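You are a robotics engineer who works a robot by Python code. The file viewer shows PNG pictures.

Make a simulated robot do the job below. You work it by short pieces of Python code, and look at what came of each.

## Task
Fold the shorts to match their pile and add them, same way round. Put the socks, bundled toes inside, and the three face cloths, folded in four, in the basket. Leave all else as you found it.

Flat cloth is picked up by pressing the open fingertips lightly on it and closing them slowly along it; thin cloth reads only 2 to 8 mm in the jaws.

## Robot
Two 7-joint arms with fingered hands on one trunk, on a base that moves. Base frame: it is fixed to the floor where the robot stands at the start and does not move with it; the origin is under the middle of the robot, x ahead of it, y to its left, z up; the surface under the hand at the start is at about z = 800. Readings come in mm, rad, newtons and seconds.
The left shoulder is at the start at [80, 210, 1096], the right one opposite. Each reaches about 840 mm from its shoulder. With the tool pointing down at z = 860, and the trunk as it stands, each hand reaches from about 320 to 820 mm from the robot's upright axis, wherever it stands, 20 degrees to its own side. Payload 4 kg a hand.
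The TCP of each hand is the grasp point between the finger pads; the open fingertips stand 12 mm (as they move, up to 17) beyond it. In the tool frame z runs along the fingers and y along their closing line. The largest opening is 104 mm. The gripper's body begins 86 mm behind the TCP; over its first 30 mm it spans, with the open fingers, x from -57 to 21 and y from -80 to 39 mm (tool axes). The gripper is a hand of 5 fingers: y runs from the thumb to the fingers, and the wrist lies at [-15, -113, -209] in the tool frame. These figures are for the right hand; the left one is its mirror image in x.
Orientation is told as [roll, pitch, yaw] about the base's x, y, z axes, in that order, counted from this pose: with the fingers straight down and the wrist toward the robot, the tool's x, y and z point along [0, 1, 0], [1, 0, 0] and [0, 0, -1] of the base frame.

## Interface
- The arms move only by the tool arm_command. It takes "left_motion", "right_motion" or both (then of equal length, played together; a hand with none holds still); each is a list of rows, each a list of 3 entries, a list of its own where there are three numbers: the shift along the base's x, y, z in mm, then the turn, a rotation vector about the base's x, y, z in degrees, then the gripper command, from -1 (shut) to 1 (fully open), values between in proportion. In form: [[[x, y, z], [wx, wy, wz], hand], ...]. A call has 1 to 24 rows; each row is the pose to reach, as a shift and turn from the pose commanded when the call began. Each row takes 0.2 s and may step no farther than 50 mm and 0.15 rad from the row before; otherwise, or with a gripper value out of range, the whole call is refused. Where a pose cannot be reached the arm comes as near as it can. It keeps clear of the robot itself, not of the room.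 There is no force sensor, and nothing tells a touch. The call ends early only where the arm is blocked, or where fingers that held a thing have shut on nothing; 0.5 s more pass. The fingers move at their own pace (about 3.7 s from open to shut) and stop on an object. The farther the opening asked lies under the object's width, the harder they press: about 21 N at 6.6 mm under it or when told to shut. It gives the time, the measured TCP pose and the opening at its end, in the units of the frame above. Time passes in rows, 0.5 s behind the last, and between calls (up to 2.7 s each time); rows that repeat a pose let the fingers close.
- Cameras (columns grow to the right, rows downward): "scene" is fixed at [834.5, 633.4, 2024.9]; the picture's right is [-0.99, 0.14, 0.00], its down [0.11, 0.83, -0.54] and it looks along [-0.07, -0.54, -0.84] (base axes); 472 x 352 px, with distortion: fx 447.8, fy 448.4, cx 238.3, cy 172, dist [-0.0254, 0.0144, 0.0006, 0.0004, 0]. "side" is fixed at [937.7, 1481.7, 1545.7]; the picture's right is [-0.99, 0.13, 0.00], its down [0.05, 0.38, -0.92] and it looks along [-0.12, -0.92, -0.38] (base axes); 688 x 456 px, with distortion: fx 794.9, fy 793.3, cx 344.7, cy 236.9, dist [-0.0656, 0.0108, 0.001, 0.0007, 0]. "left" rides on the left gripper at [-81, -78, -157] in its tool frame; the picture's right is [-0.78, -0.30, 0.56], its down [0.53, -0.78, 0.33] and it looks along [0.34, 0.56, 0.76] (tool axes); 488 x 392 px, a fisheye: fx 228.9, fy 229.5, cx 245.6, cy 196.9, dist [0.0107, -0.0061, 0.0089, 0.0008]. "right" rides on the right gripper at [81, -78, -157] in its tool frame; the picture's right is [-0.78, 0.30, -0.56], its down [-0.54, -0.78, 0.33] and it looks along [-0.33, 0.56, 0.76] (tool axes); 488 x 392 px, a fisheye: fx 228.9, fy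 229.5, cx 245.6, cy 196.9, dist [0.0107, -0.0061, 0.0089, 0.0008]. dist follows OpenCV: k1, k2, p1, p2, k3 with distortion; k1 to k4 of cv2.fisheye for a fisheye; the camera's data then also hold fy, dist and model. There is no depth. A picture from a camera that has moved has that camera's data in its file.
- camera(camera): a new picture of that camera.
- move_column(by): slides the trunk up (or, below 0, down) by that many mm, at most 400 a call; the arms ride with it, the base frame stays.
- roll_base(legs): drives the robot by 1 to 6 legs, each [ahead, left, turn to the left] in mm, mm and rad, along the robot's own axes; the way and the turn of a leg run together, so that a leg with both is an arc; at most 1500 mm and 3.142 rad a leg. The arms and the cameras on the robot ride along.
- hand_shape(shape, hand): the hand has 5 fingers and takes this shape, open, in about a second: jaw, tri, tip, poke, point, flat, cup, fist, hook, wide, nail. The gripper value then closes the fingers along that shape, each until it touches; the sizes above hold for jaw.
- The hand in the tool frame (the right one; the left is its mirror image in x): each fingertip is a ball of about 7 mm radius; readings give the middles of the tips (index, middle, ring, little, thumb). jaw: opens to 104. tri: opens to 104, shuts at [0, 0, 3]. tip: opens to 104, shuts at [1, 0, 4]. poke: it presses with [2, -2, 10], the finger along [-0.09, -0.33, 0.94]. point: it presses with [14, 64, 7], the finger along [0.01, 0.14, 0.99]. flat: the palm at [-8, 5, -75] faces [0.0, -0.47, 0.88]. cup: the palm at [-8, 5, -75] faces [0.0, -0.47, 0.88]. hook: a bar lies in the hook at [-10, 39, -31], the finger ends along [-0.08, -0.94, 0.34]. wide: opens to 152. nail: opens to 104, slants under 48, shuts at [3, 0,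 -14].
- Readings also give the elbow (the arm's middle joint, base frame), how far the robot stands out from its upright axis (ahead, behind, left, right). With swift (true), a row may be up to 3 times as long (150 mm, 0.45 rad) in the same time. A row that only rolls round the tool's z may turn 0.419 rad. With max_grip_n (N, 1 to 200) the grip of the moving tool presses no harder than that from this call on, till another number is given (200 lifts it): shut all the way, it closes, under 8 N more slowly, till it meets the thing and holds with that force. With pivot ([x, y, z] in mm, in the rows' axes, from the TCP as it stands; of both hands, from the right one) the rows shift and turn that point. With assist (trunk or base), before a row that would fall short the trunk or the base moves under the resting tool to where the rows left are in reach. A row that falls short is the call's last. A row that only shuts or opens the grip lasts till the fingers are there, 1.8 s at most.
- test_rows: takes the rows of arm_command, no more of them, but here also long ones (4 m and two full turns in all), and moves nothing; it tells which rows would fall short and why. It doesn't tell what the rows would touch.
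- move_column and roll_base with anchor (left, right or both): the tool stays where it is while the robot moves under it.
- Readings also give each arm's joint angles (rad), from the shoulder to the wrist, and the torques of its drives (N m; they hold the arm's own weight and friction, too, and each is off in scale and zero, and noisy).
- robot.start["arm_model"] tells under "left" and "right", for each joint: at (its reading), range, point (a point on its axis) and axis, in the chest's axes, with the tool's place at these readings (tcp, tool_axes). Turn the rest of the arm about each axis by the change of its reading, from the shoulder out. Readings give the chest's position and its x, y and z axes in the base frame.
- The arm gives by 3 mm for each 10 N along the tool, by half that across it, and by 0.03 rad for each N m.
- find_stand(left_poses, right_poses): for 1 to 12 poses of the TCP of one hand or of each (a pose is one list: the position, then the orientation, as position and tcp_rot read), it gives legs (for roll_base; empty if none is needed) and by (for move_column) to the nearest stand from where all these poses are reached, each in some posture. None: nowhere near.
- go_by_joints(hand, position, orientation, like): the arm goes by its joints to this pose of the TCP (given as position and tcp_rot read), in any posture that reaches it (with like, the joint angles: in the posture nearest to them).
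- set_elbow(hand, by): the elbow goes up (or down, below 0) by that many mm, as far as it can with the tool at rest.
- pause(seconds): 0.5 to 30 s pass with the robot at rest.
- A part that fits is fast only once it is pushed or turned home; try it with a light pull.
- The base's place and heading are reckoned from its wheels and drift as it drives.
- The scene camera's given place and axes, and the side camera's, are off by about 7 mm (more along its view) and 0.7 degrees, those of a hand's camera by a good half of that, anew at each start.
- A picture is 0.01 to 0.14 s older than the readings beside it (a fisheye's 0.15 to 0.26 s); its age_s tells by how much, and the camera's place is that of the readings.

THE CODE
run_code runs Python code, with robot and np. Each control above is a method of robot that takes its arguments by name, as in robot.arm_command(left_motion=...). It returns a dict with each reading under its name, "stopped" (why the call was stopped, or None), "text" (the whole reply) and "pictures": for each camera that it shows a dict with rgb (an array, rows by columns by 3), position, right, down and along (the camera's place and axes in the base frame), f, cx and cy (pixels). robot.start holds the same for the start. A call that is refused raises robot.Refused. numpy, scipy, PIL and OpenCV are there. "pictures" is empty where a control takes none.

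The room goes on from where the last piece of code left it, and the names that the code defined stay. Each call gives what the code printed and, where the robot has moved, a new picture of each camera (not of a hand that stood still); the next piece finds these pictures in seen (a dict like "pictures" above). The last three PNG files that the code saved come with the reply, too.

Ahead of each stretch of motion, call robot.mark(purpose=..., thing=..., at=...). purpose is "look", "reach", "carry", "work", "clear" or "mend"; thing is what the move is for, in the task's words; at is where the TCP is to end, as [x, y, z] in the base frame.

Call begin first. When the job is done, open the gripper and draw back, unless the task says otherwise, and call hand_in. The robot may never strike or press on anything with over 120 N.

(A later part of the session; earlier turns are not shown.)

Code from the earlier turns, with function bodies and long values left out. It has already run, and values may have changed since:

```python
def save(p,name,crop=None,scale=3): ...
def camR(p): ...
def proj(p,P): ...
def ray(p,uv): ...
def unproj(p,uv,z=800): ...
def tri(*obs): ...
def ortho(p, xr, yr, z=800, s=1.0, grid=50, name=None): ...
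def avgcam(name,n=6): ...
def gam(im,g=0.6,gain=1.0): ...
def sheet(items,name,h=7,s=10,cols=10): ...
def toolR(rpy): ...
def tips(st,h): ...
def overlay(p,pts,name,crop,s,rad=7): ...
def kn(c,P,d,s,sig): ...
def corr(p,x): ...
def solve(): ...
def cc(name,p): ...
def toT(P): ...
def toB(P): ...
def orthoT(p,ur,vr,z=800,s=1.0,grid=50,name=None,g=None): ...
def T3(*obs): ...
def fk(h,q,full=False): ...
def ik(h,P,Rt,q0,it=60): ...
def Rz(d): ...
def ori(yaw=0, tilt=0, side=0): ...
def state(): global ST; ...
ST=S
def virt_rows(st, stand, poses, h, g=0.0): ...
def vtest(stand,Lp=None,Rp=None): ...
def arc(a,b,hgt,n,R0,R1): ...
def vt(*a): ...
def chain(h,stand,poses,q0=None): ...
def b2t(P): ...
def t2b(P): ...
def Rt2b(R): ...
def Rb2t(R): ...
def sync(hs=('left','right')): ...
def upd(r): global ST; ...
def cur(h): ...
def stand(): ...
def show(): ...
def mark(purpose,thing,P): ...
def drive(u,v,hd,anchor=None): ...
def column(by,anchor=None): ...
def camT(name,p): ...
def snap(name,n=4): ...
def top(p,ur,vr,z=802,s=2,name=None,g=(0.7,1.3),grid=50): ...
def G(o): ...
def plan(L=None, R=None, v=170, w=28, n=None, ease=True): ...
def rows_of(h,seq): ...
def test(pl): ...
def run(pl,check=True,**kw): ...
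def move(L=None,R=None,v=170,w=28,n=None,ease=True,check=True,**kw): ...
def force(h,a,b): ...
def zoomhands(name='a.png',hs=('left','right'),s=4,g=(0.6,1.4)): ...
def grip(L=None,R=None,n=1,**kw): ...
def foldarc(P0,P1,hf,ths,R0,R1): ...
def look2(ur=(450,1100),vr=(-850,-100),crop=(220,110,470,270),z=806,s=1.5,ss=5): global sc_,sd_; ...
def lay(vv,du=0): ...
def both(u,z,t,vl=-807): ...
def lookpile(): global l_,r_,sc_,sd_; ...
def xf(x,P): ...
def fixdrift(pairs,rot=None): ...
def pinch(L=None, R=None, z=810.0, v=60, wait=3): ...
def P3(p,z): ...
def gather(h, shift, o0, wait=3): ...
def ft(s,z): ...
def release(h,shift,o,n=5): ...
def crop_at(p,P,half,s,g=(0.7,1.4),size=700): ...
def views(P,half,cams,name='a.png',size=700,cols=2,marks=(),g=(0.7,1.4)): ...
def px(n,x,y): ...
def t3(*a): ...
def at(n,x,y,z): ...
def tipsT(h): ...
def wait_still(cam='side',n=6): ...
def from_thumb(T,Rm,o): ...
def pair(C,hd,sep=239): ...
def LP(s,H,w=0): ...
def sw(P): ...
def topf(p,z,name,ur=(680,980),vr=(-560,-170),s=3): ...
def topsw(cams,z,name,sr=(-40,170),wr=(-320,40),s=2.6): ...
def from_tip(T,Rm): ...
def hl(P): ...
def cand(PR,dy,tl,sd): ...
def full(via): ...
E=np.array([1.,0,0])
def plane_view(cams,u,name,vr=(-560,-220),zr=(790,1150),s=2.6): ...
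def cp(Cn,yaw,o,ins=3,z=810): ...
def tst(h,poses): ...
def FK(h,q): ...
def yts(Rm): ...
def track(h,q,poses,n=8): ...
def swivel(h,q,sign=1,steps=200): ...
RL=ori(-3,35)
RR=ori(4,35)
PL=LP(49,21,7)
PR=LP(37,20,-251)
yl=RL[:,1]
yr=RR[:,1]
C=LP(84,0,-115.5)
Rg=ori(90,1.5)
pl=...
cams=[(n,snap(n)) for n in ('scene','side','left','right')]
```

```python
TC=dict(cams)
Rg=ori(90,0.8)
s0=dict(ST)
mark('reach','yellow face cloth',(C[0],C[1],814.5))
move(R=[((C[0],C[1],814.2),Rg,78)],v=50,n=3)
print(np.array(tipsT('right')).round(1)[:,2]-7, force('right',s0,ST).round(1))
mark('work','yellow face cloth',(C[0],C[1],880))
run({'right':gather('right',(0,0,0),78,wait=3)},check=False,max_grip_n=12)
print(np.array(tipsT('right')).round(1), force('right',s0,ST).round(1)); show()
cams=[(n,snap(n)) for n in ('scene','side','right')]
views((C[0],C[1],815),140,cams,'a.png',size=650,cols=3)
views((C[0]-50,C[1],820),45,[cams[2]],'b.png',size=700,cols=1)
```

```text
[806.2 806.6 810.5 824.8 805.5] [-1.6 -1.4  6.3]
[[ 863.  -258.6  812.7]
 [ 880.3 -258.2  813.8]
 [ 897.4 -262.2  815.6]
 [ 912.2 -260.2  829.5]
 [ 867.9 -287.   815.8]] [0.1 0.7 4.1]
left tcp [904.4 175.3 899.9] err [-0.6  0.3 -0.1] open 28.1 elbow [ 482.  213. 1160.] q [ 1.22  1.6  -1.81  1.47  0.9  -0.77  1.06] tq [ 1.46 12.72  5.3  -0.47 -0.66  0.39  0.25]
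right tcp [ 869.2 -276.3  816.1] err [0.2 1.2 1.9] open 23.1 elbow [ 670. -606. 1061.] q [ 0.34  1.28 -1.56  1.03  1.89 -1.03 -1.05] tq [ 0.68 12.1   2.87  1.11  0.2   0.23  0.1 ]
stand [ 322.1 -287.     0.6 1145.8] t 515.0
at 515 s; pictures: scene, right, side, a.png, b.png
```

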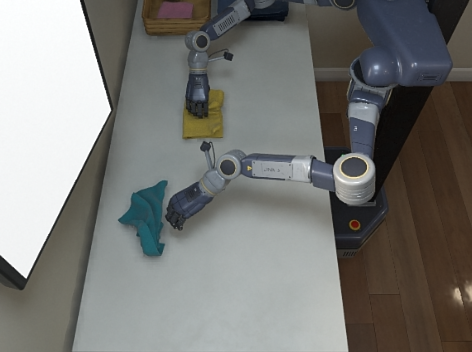

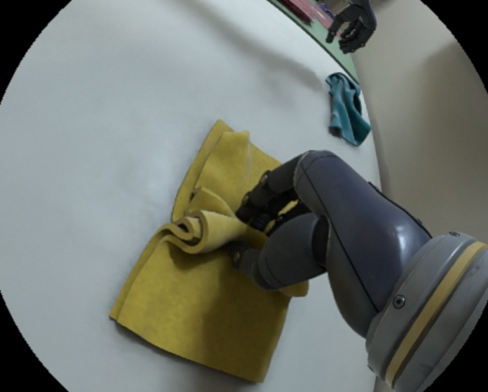

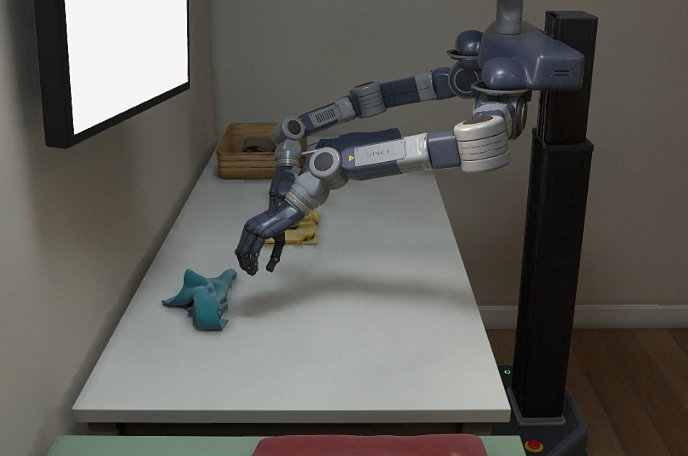

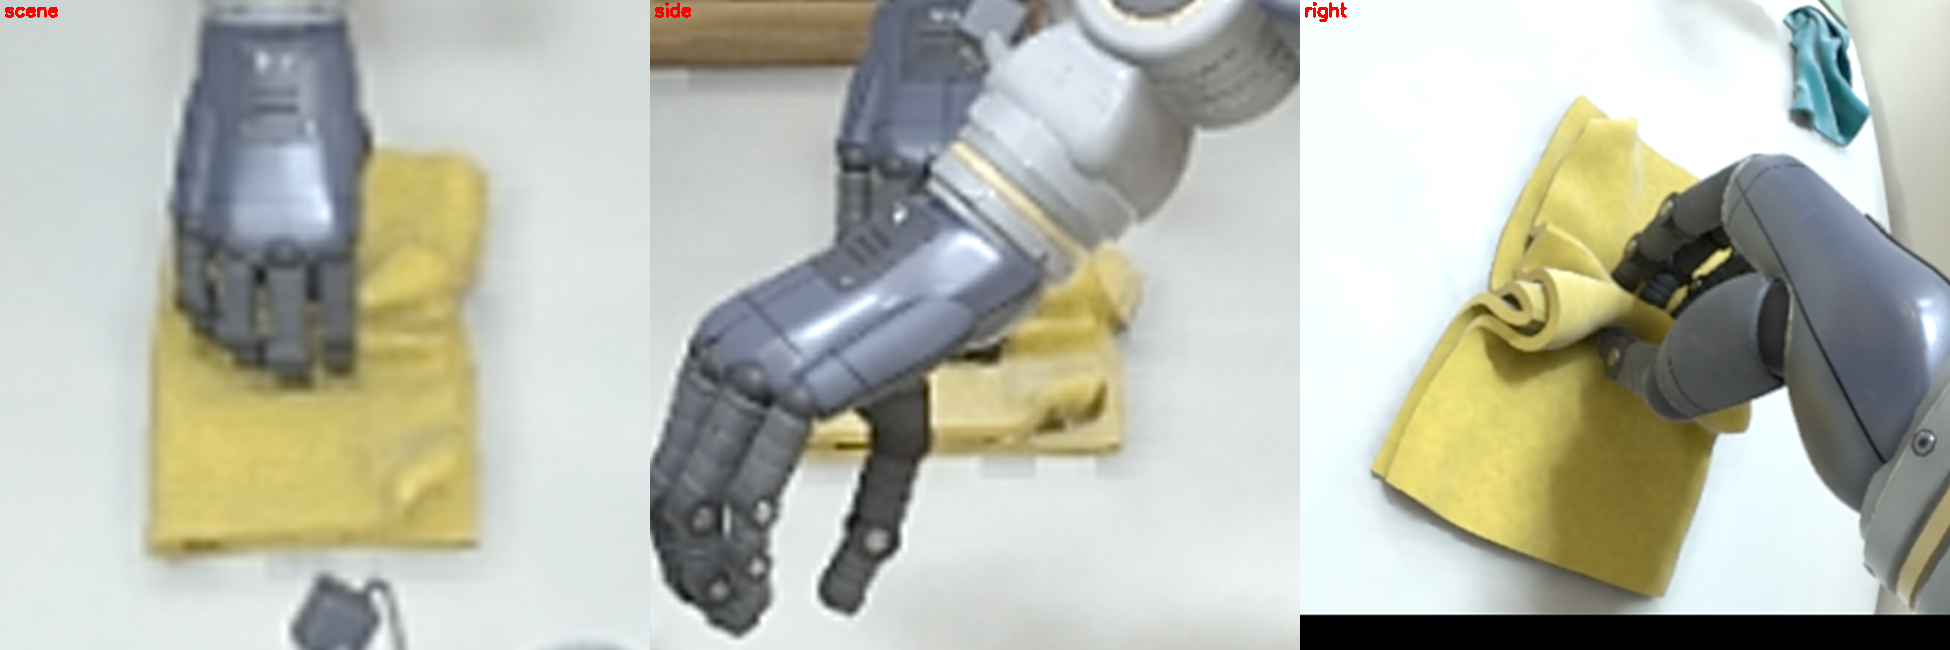

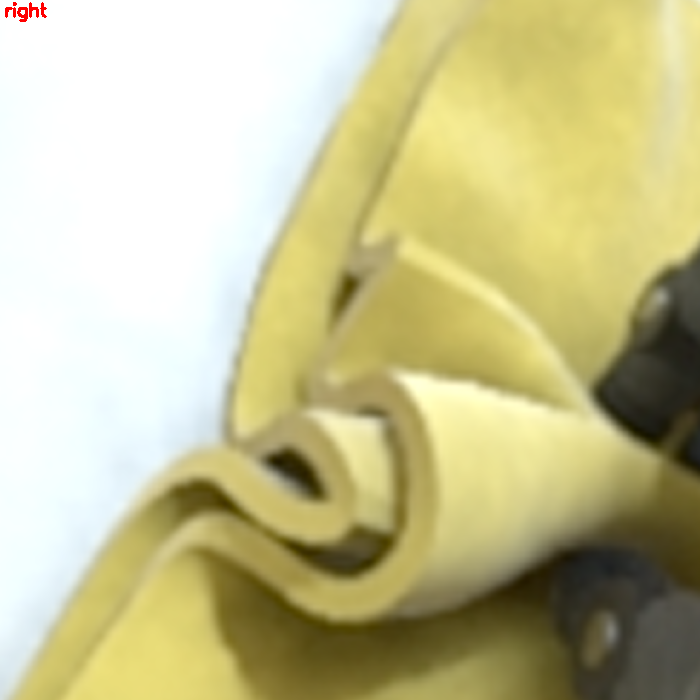

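```python
move(R=[((C[0],C[1],885),Rg,None)],v=70)
show()
cams=[(n,snap(n)) for n in ('scene','side','right')]
views((C[0],C[1],850),120,cams,'a.png',size=650,cols=3)
views((C[0]-40,C[1],870),60,[cams[2]],'b.png',size=800,cols=1)
```

```text
left tcp [904.7 175.3 899.8] err [-0.3  0.3 -0.2] open 28.1 elbow [ 482.  213. 1160.] q [ 1.22  1.6  -1.81  1.48  0.9  -0.77  1.06] tq [ 1.62 12.72  5.46 -0.5  -0.63  0.43  0.27]
right tcp [ 869.3 -277.3  884.4] err [ 0.3  0.2 -0.6] open 17.5 elbow [ 675. -614. 1096.] q [ 0.36  1.41 -1.51  1.1   1.92 -1.11 -0.94] tq [ 0.54 13.46  4.94  1.21  0.75  0.66  0.14]
stand [ 322.1 -287.     0.6 1145.8] t 517.1
at 517 s; pictures: scene, right, side, a.png, b.png
```

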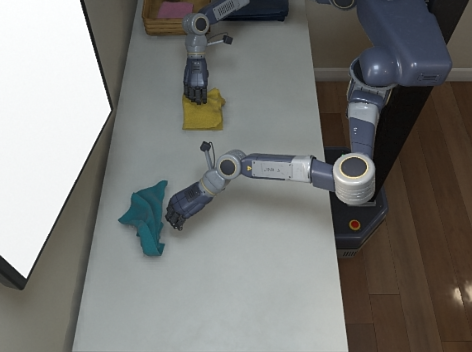

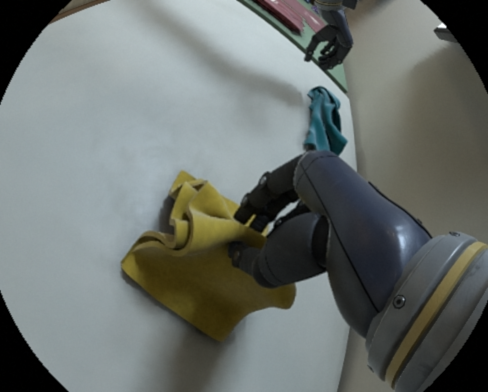

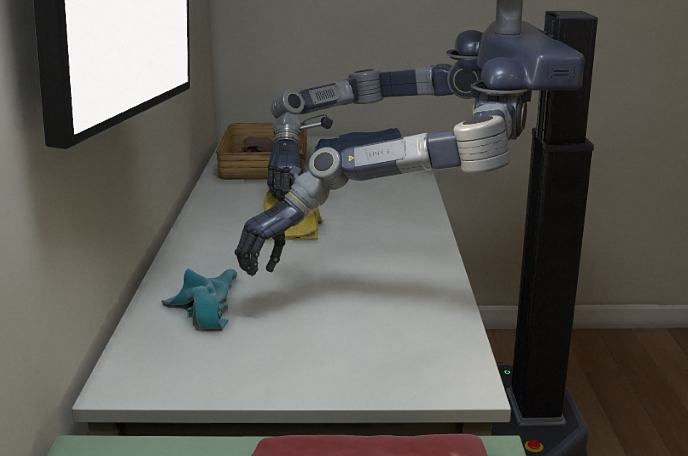

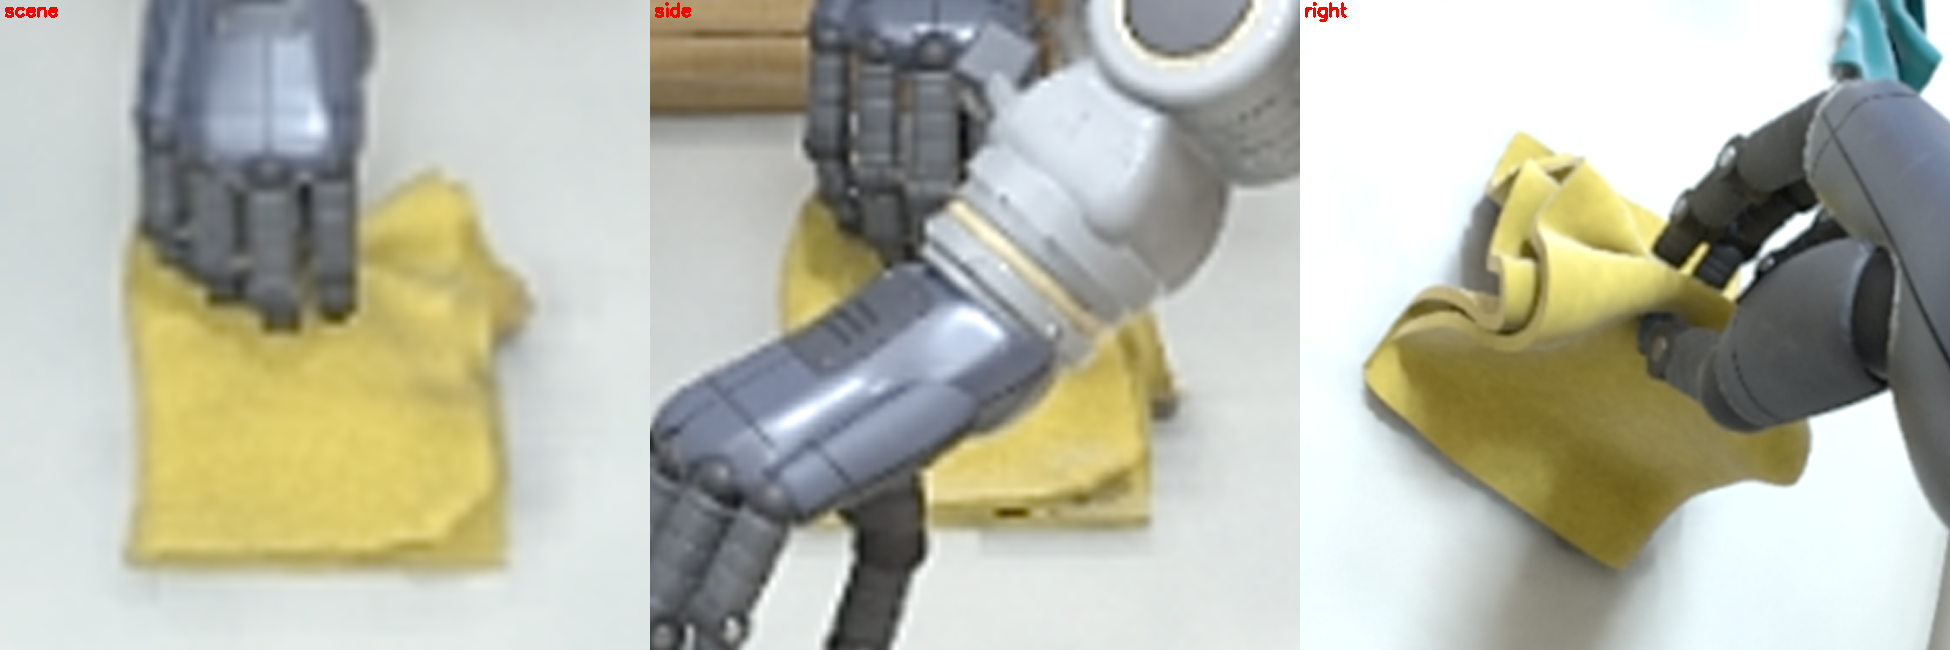

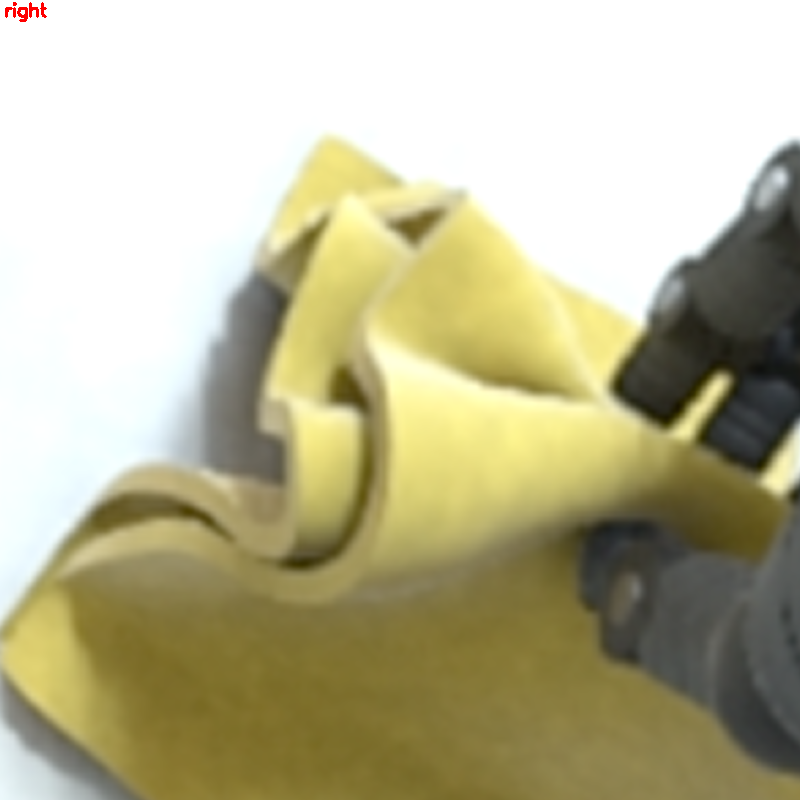

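```python
def laypath(yw,dz=15,du=0,v0=-776):
    R_=Rz(yw); c=np.array([1000+du,v0,0.])
    pts=[(-64,965,0),(-72,932,-10),(-70,911,-12),(-45,902,-12),(-15,886,-11),(16,862,-7),(36,832,-1),(50,833,4),(60,837,8)]
    return [(c+R_@np.array([a,0,0])+[0,0,z+dz],ori(yw,t)) for a,z,t in pts]
carry=[((872,-283,955),ori(84,1.5)),((890,-440,1020),ori(52,1)),((915,-660,1030),ori(12,0)),((935,-766,1015),ori(-6,0))]
for yw,du in ((0,0),(-6,0),(-6,-10),(-10,-10)):
    print(yw,du,tst('right',carry+laypath(yw,15,du)))
```

```text
0 0 right hand would fall short: row 10, 11, 12 (row 10: joint 4 at its end (1 is at the shoulder); short by 8.0 mm and 0.017 rad; the last pose is in reach with the trunk moved by -50.0 mm; with assist the robot looks for a place from which the rows are in reach)
-6 0 every row is in reach
-6 -10 every row is in reach
-10 -10 every row is in reach
at 517 s; pictures: scene, side
```

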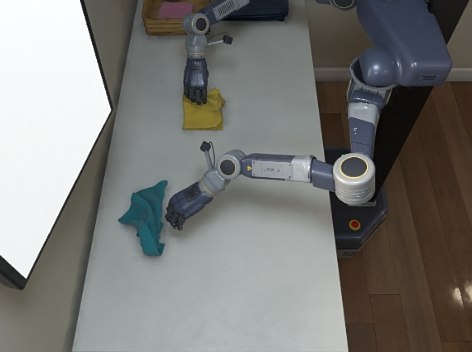

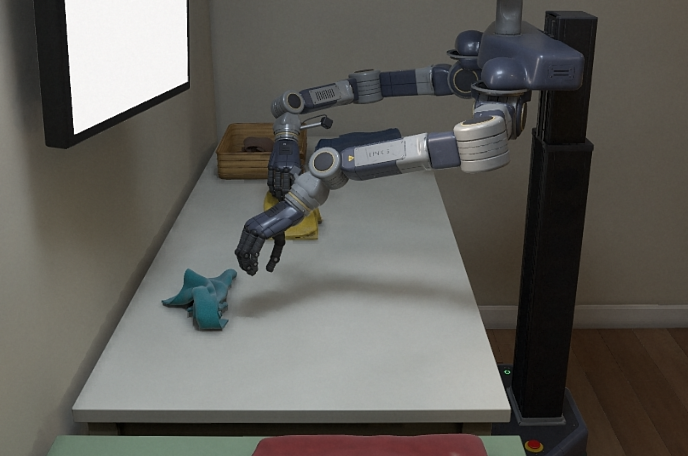

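```python
mark('carry','yellow face cloth',(1036,-780,847))
move(R=[((872,-281,955),ori(86,1)),((888,-400,1015),ori(58,1)),((903,-540,1025),ori(30,0))],v=130,w=26)
show()
cams=[(n,snap(n)) for n in ('scene','side','right')]
views((903,-540,975),110,cams,'a.png',size=660,cols=3)
```

```text
left tcp [904.7 174.6 900.1] err [-0.3 -0.4  0.1] open 28.1 elbow [ 483.  213. 1160.] q [ 1.22  1.6  -1.81  1.47  0.9  -0.77  1.06] tq [ 1.49 13.13  5.58 -0.25 -0.63  0.44  0.29]
right tcp [ 903.1 -539.9 1024. ] err [ 0.1  0.1 -1. ] open 14.2 elbow [ 548. -755. 1196.] q [ 1.    1.74 -1.45  1.42  1.78 -1.07 -0.09] tq [ 0.59 12.05  5.35 -1.02  0.04  1.12  0.19]
stand [ 322.1 -287.     0.6 1146.4] t 521.2
at 522 s; pictures: scene, right, side, a.png
```

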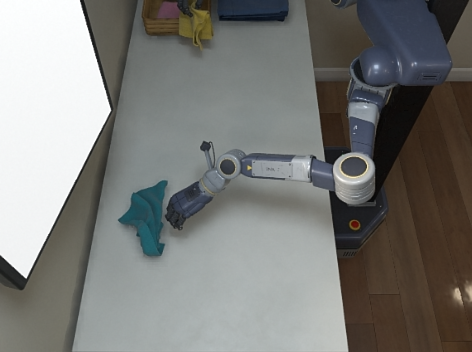

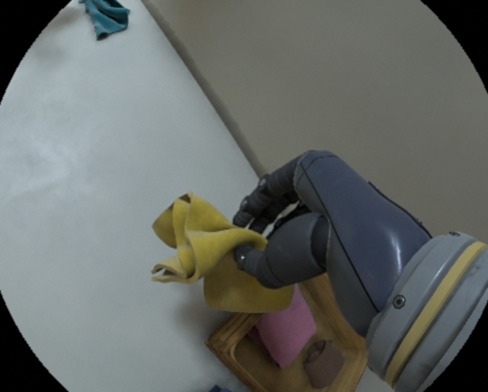

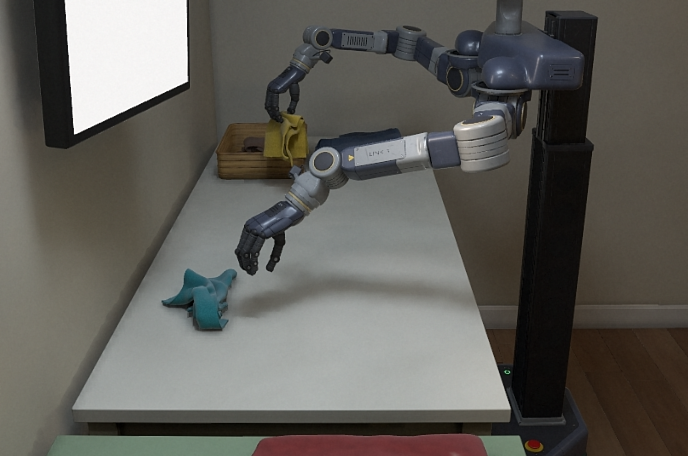

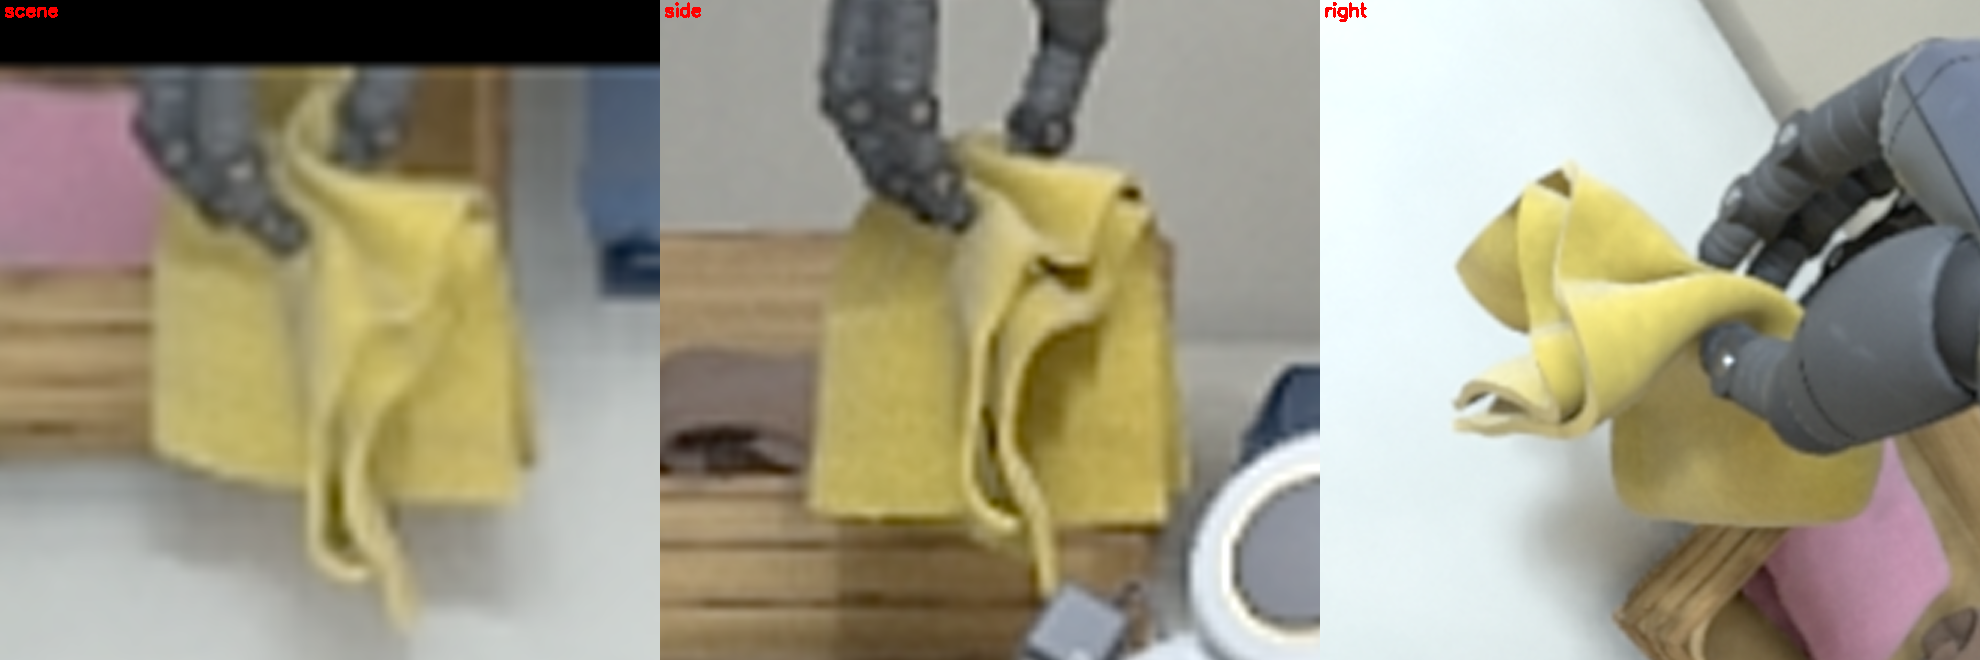

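```python
cams=[(n,snap(n,10)) for n in ('scene','side','right','left')]
views((890,-505,935),80,cams,'a.png',size=800,cols=2,g=(0.9,1.5))
```

```text
at 522 s; pictures: a.png
```

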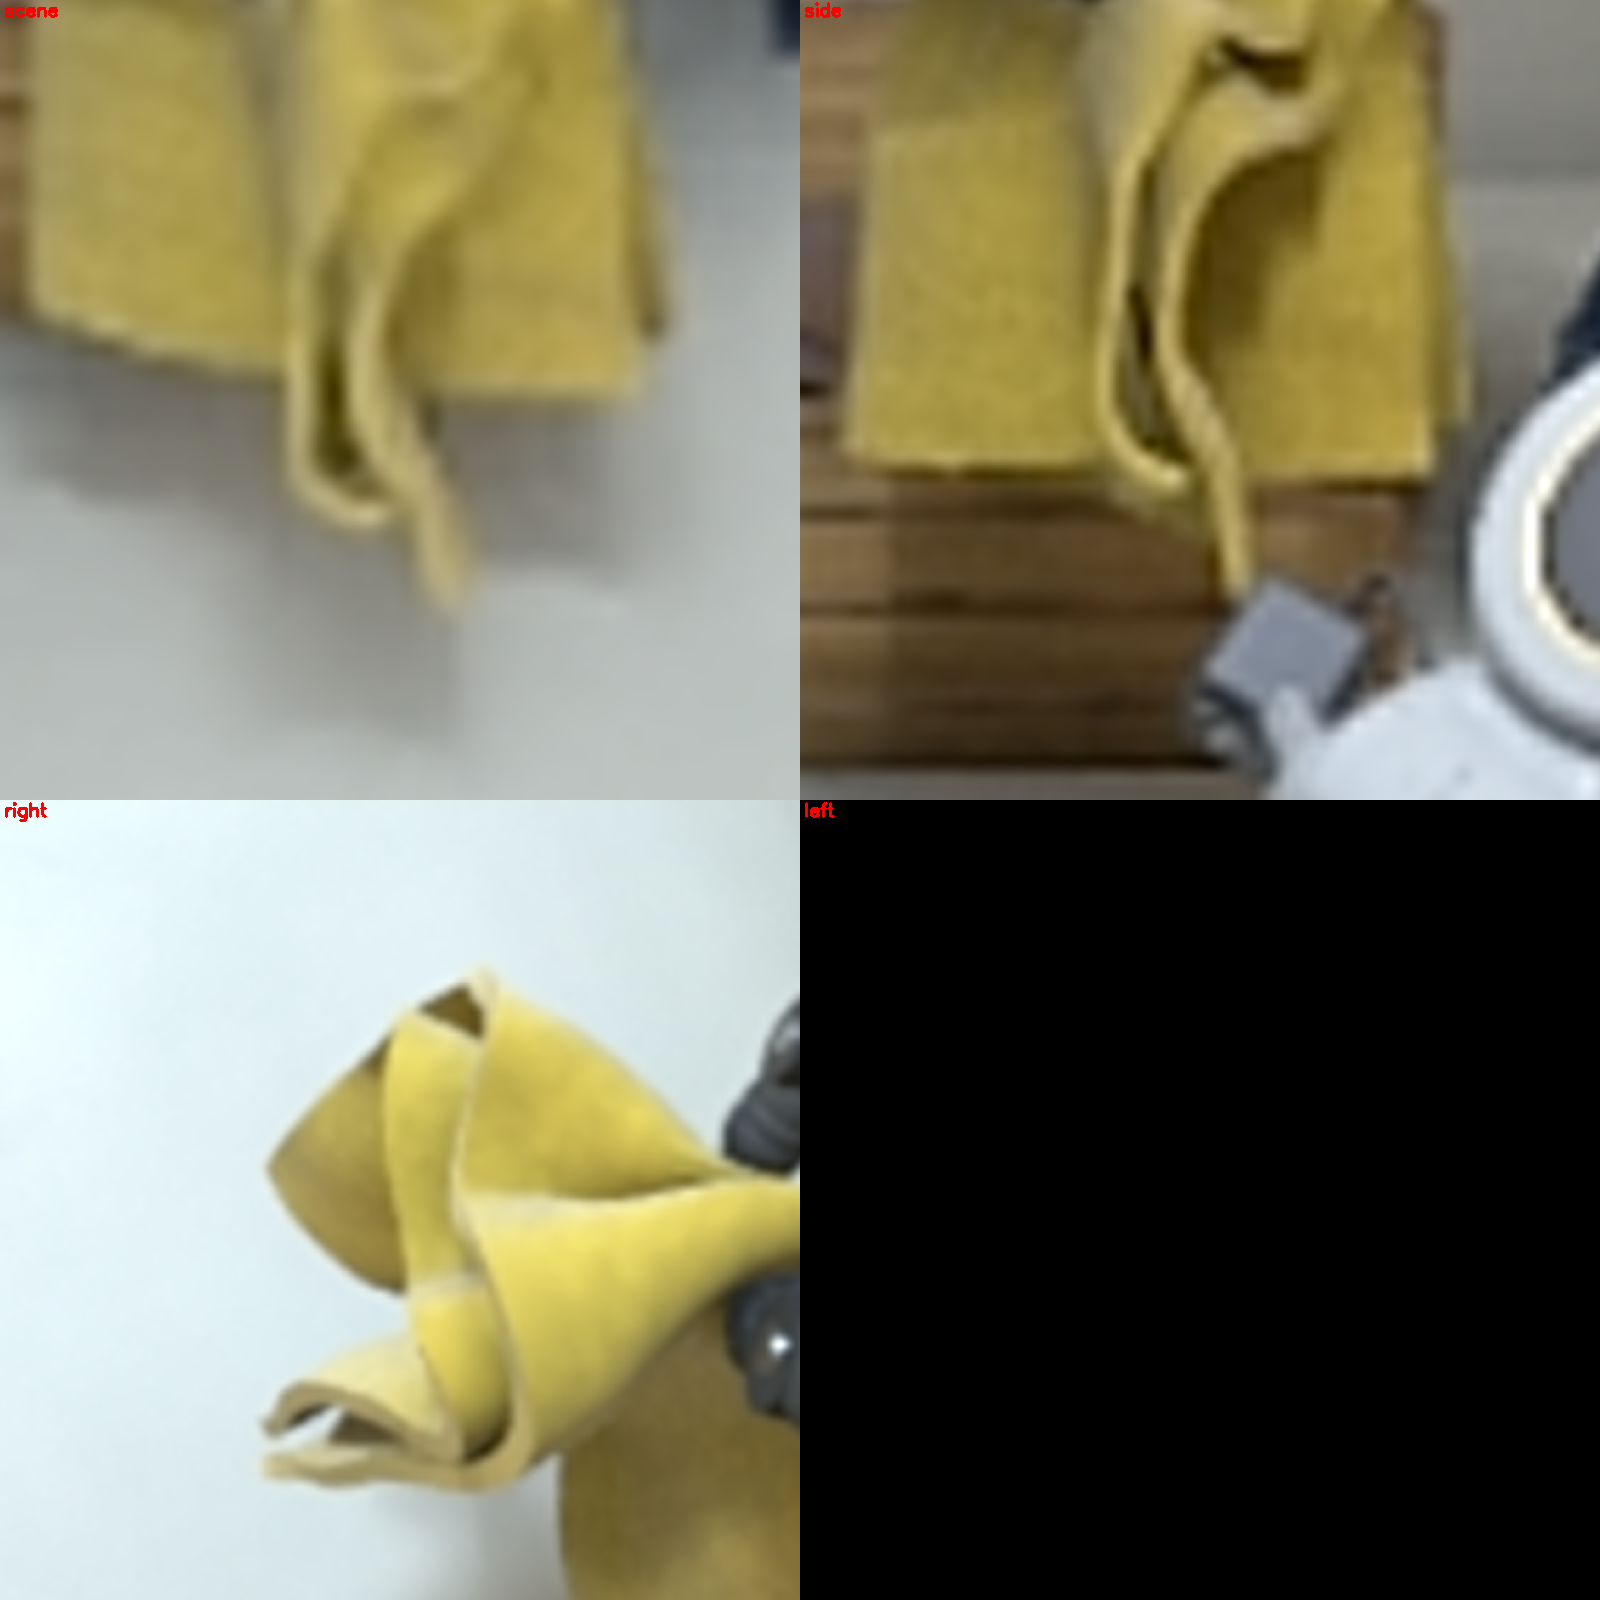

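```python
P,Rm=cur('right')
def hf(X): d=Rz(-30)@(np.array(X)-P); return d.round()
for nm,a in dict(Fcrease=[('scene',35,305),('side',845,462)],Fopen=[('scene',455,610),('right',268,1168)],Topen_in=[('scene',640,390),('side',1432,472),('right',268,1430)],Topen_out=[('scene',668,335),('side',1470,410),('right',268,1468)],Ltip=[('scene',390,515),('side',1190,480)]).items():
    X,e=t3(*a); print(nm,hf(X),e)
views((900,-540,965),110,cams[1:3],'a.png',size=900,cols=2,g=(0.9,1.5))
```

```text
Fcrease [  42.  -58. -122.] [0.0, 0.0]
Fopen [   8.   60. -124.] [0.5, 0.5]
Topen_in [ -44.   37. -111.] [1.3, 1.2, 0.9]
Topen_out [ -52.   36. -100.] [0.6, 1.6, 1.1]
Ltip [  17.   54. -100.] [0.4, 0.4]
at 522 s; pictures: a.png
```

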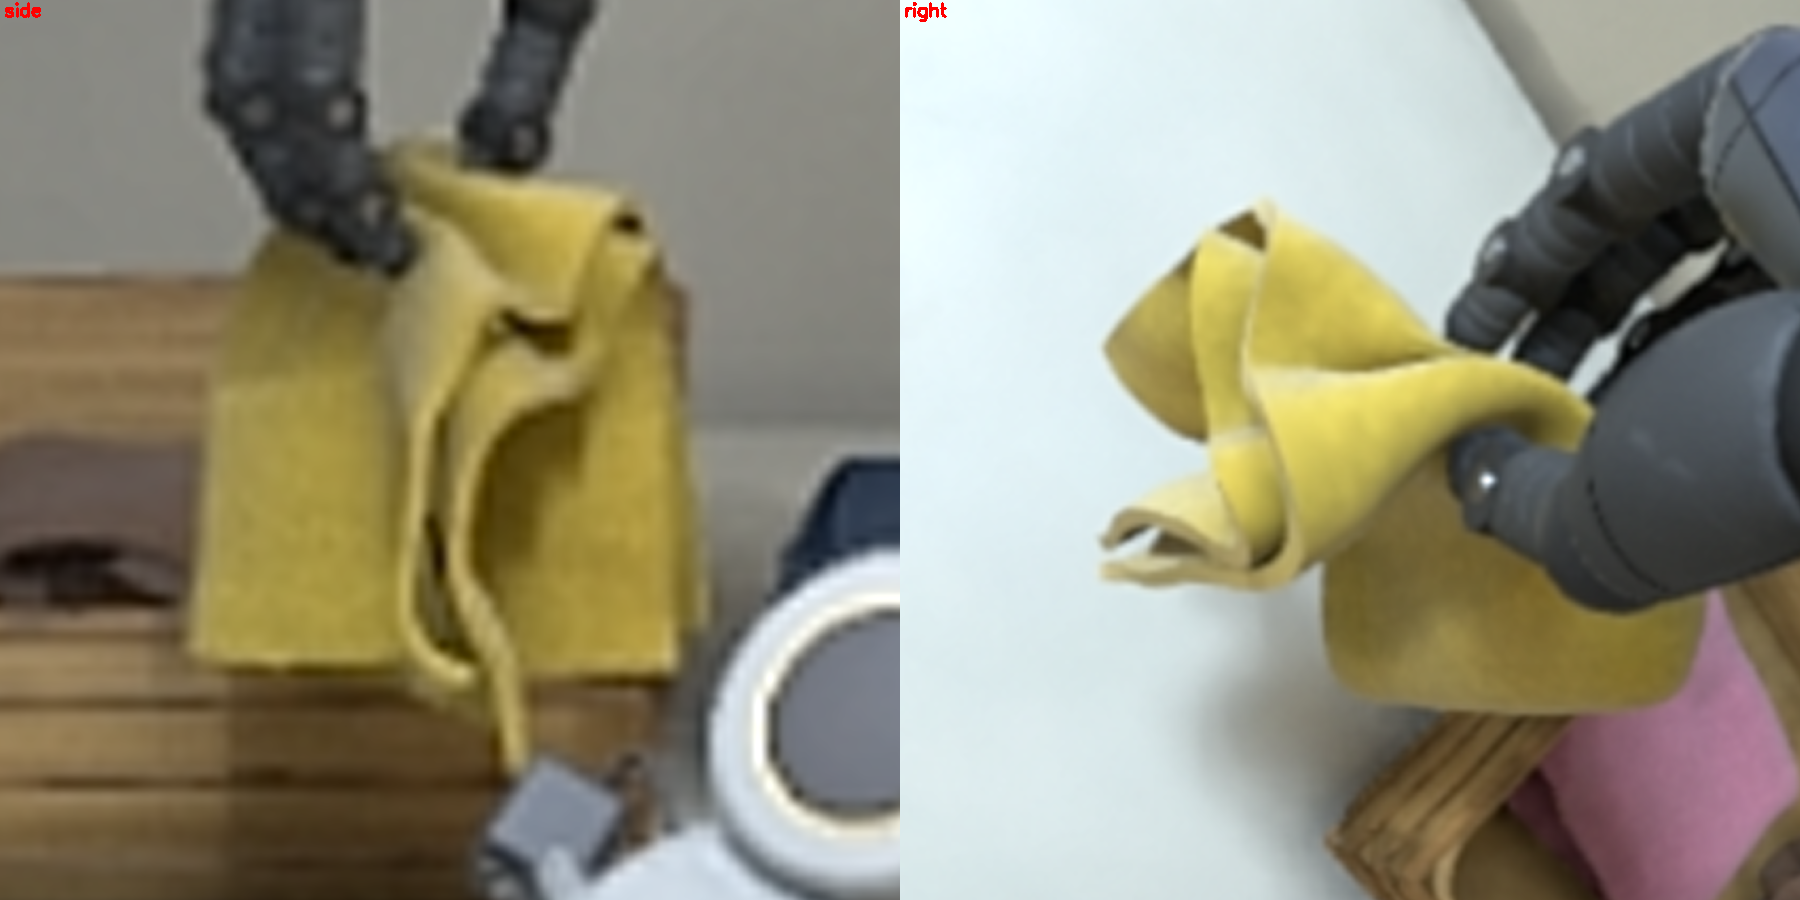

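```python
yw=-8
p1=[((925,-680,1030),ori(6,0)),((945,-766,1018),ori(yw,-1)),((942,-767,984),ori(yw,-5)),((926,-765,955),ori(yw,-13)),((925,-765,938),ori(yw,-14)),((950,-769,928),ori(yw,-14)),((990,-774,908),ori(yw,-11))]
p2=[((1028,-780,876),ori(yw,-4)),((1052,-783,848),ori(yw,4)),((1067,-785,851),ori(yw,11))]
t=tst('right',p1+p2); print(t)
if 'every row' in t:
    mark('carry','yellow face cloth',p2[1][0])
    move(R=p1[:3],v=130,w=26); move(R=p1[3:],v=75); show()
    cams=[(n,snap(n)) for n in ('scene','side','right')]
    views((965,-770,860),130,[cams[0],cams[2]],'c.png',size=850,cols=2)
```

```text
every row is in reach
left tcp [904.6 174.5 900.2] err [-0.4 -0.5  0.2] open 28.1 elbow [ 482.  213. 1160.] q [ 1.22  1.6  -1.81  1.48  0.9  -0.77  1.06] tq [ 1.53 13.2   5.24 -0.44 -0.67  0.45  0.24]
right tcp [ 990.  -774.8  907.6] err [-0.  -0.8 -0.4] open 13.9 elbow [ 623. -701. 1138.] q [ 0.7   1.55 -1.53  0.36  1.61 -1.11 -0.21] tq [ 0.46 17.16  1.93  0.15  0.29  0.86  0.19]
stand [ 322.1 -287.     0.6 1146. ] t 528.4
at 529 s; pictures: scene, right, side, c.png
```

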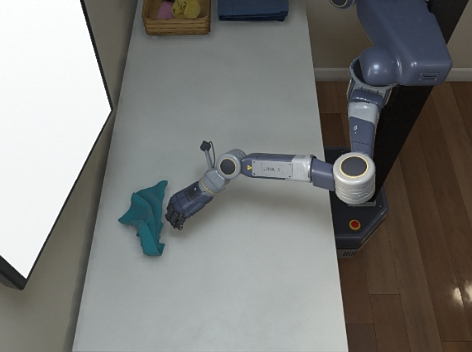

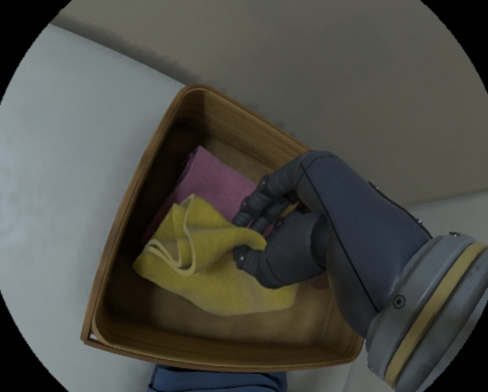

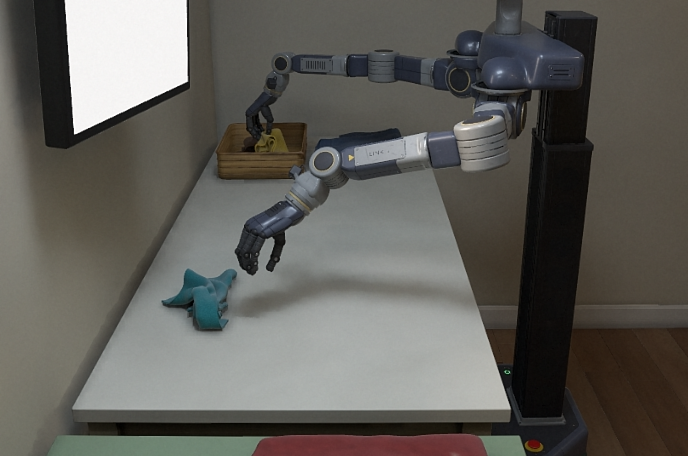

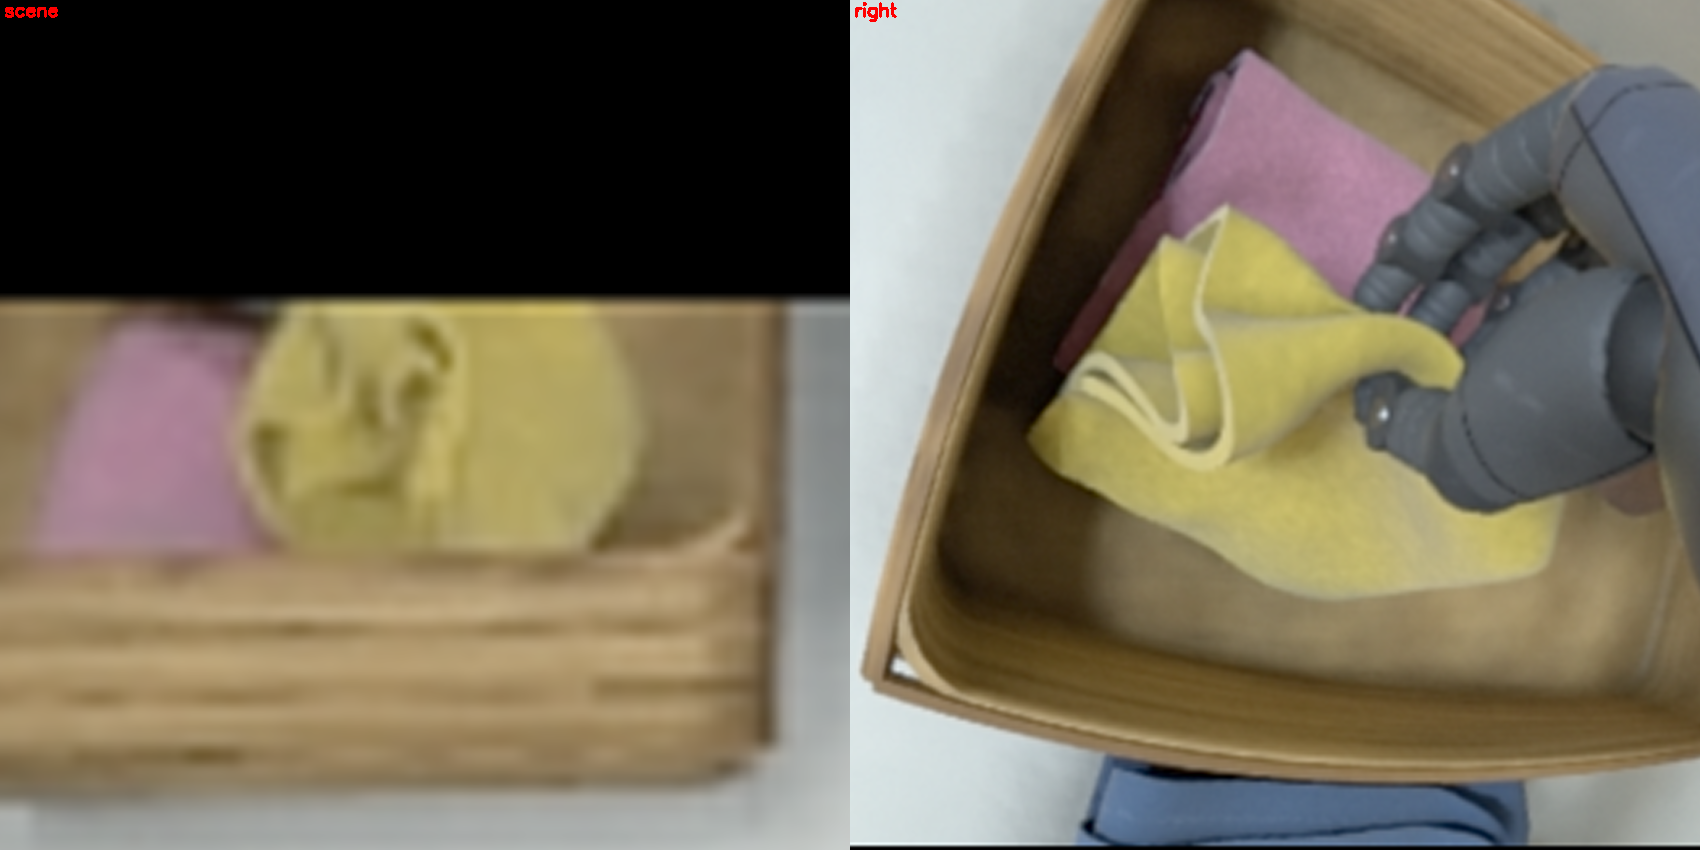

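```python
mark('carry','yellow face cloth',p2[1][0])
move(R=p2[:2],v=65); show()
cams=[(n,snap(n)) for n in ('scene','right')]
views((1000,-775,845),130,cams,'c.png',size=850,cols=2)
```

```text
left tcp [904.5 174.9 900. ] err [-0.5 -0.1 -0. ] open 28.1 elbow [ 482.  213. 1160.] q [ 1.22  1.6  -1.81  1.47  0.9  -0.77  1.06] tq [ 1.21 12.47  5.15 -0.57 -0.66  0.44  0.27]
right tcp [1052.7 -783.8  848.7] err [ 0.7 -0.8  0.7] open 13.9 elbow [ 649. -661. 1093.] q [ 0.54  1.41 -1.38  0.05  1.69 -0.75 -0.5 ] tq [ 0.14 16.44  0.07  1.54  0.37  0.97  0.19]
stand [ 322.1 -287.     0.6 1146.1] t 530.6
at 531 s; pictures: scene, right, side, c.png
```

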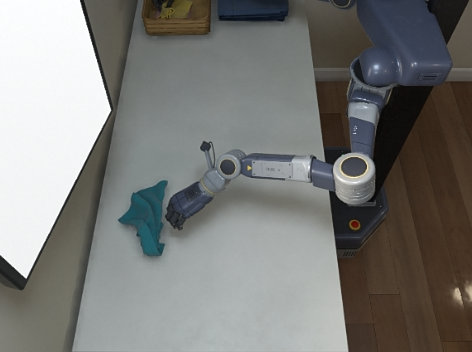

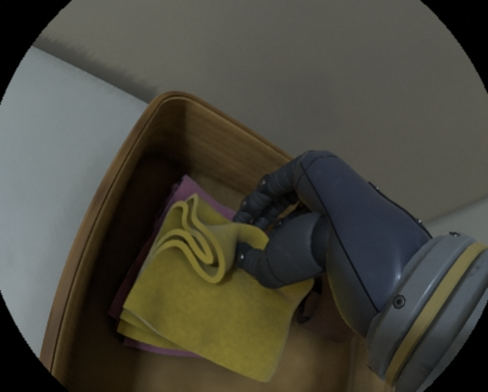

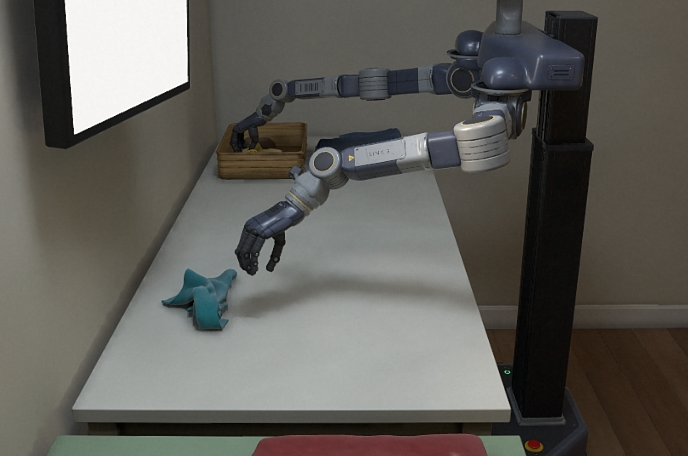

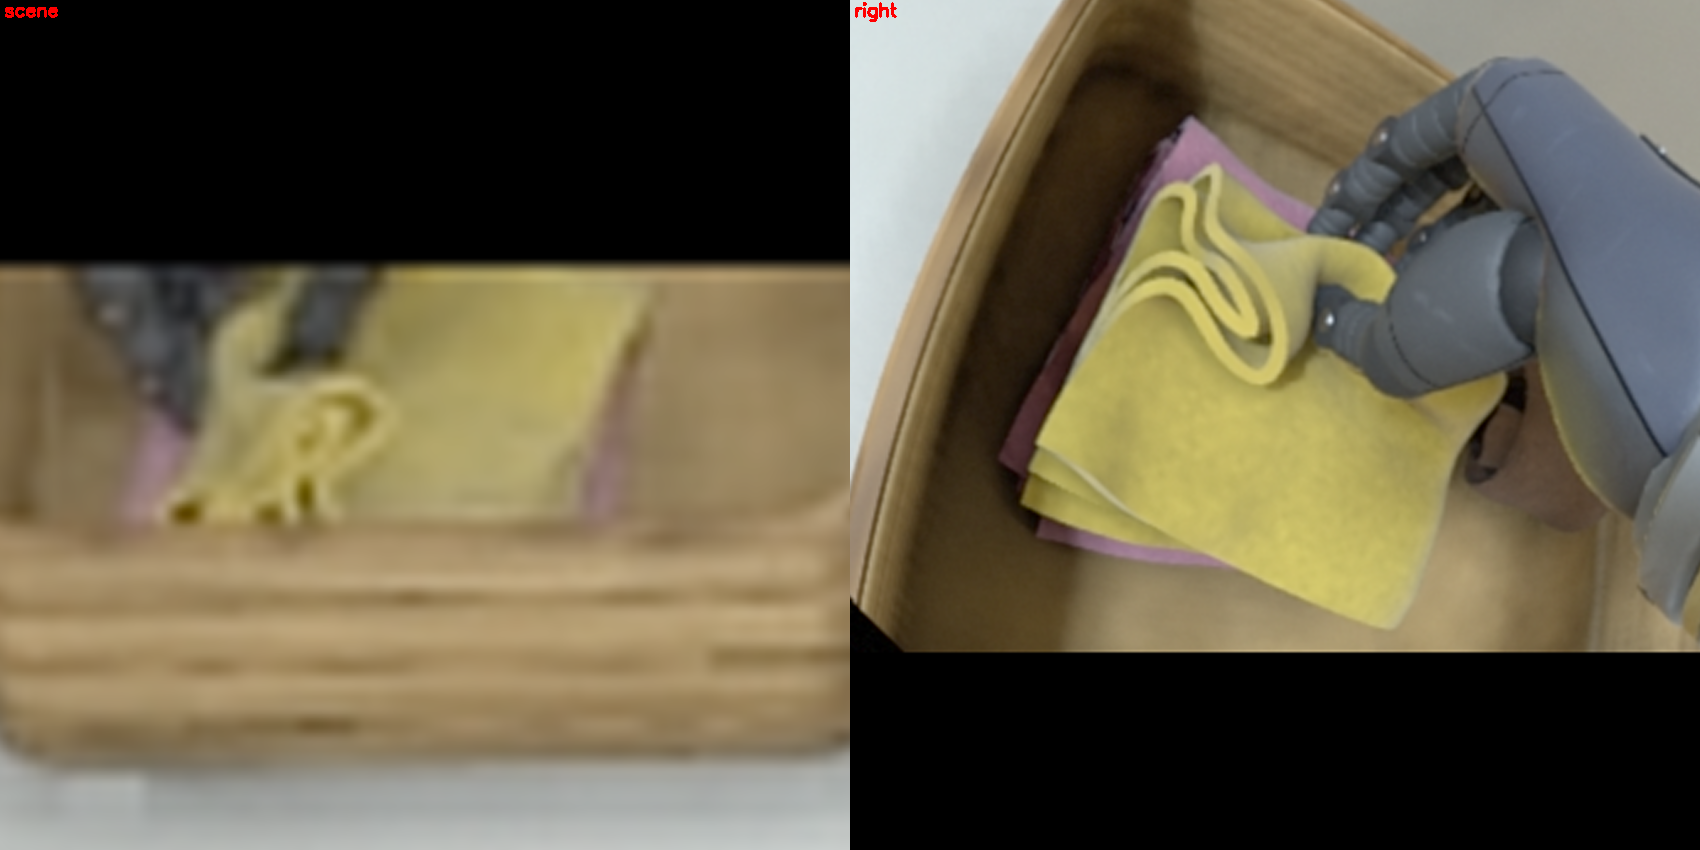

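```python
mark('clear','yellow face cloth',(1070,-785,850))
pl=plan(R=[((1054,-783,847),ori(yw,5),14),((1063,-784,847),ori(yw,9),26),((1071,-785,850),ori(yw,13),36)],n=7,ease=False)
pl['right']+=pl['right'][-1:]
print(test(pl)); run(pl,max_grip_n=200)
show(); print(np.array(tipsT('right')).round(1))
cams=[(n,snap(n)) for n in ('scene','right')]
views((1010,-775,840),120,cams,'c.png',size=850,cols=2)
```

```text
every row is in reach
left tcp [904.4 174.6 900.3] err [-0.6 -0.4  0.3] open 28.1 elbow [ 482.  213. 1160.] q [ 1.22  1.6  -1.81  1.47  0.9  -0.77  1.06] tq [ 1.32 12.83  5.4  -0.14 -0.66  0.41  0.32]
right tcp [1071.2 -786.   851.6] err [ 0.2 -1.   1.6] open 39.3 elbow [ 631. -680. 1077.] q [ 0.62  1.35 -1.35  0.21  1.69 -0.58 -0.5 ] tq [-0.25 15.85  0.73  1.88  0.34  0.88  0.16]
stand [ 322.1 -287.     0.6 1146. ] t 532.7
[[1097.  -783.8  852.7]
 [1095.2 -800.7  853.2]
 [1092.8 -817.4  857.2]
 [1089.3 -832.1  868.9]
 [1043.8 -782.   842.8]]
at 535 s; pictures: scene, right, side, c.png
```

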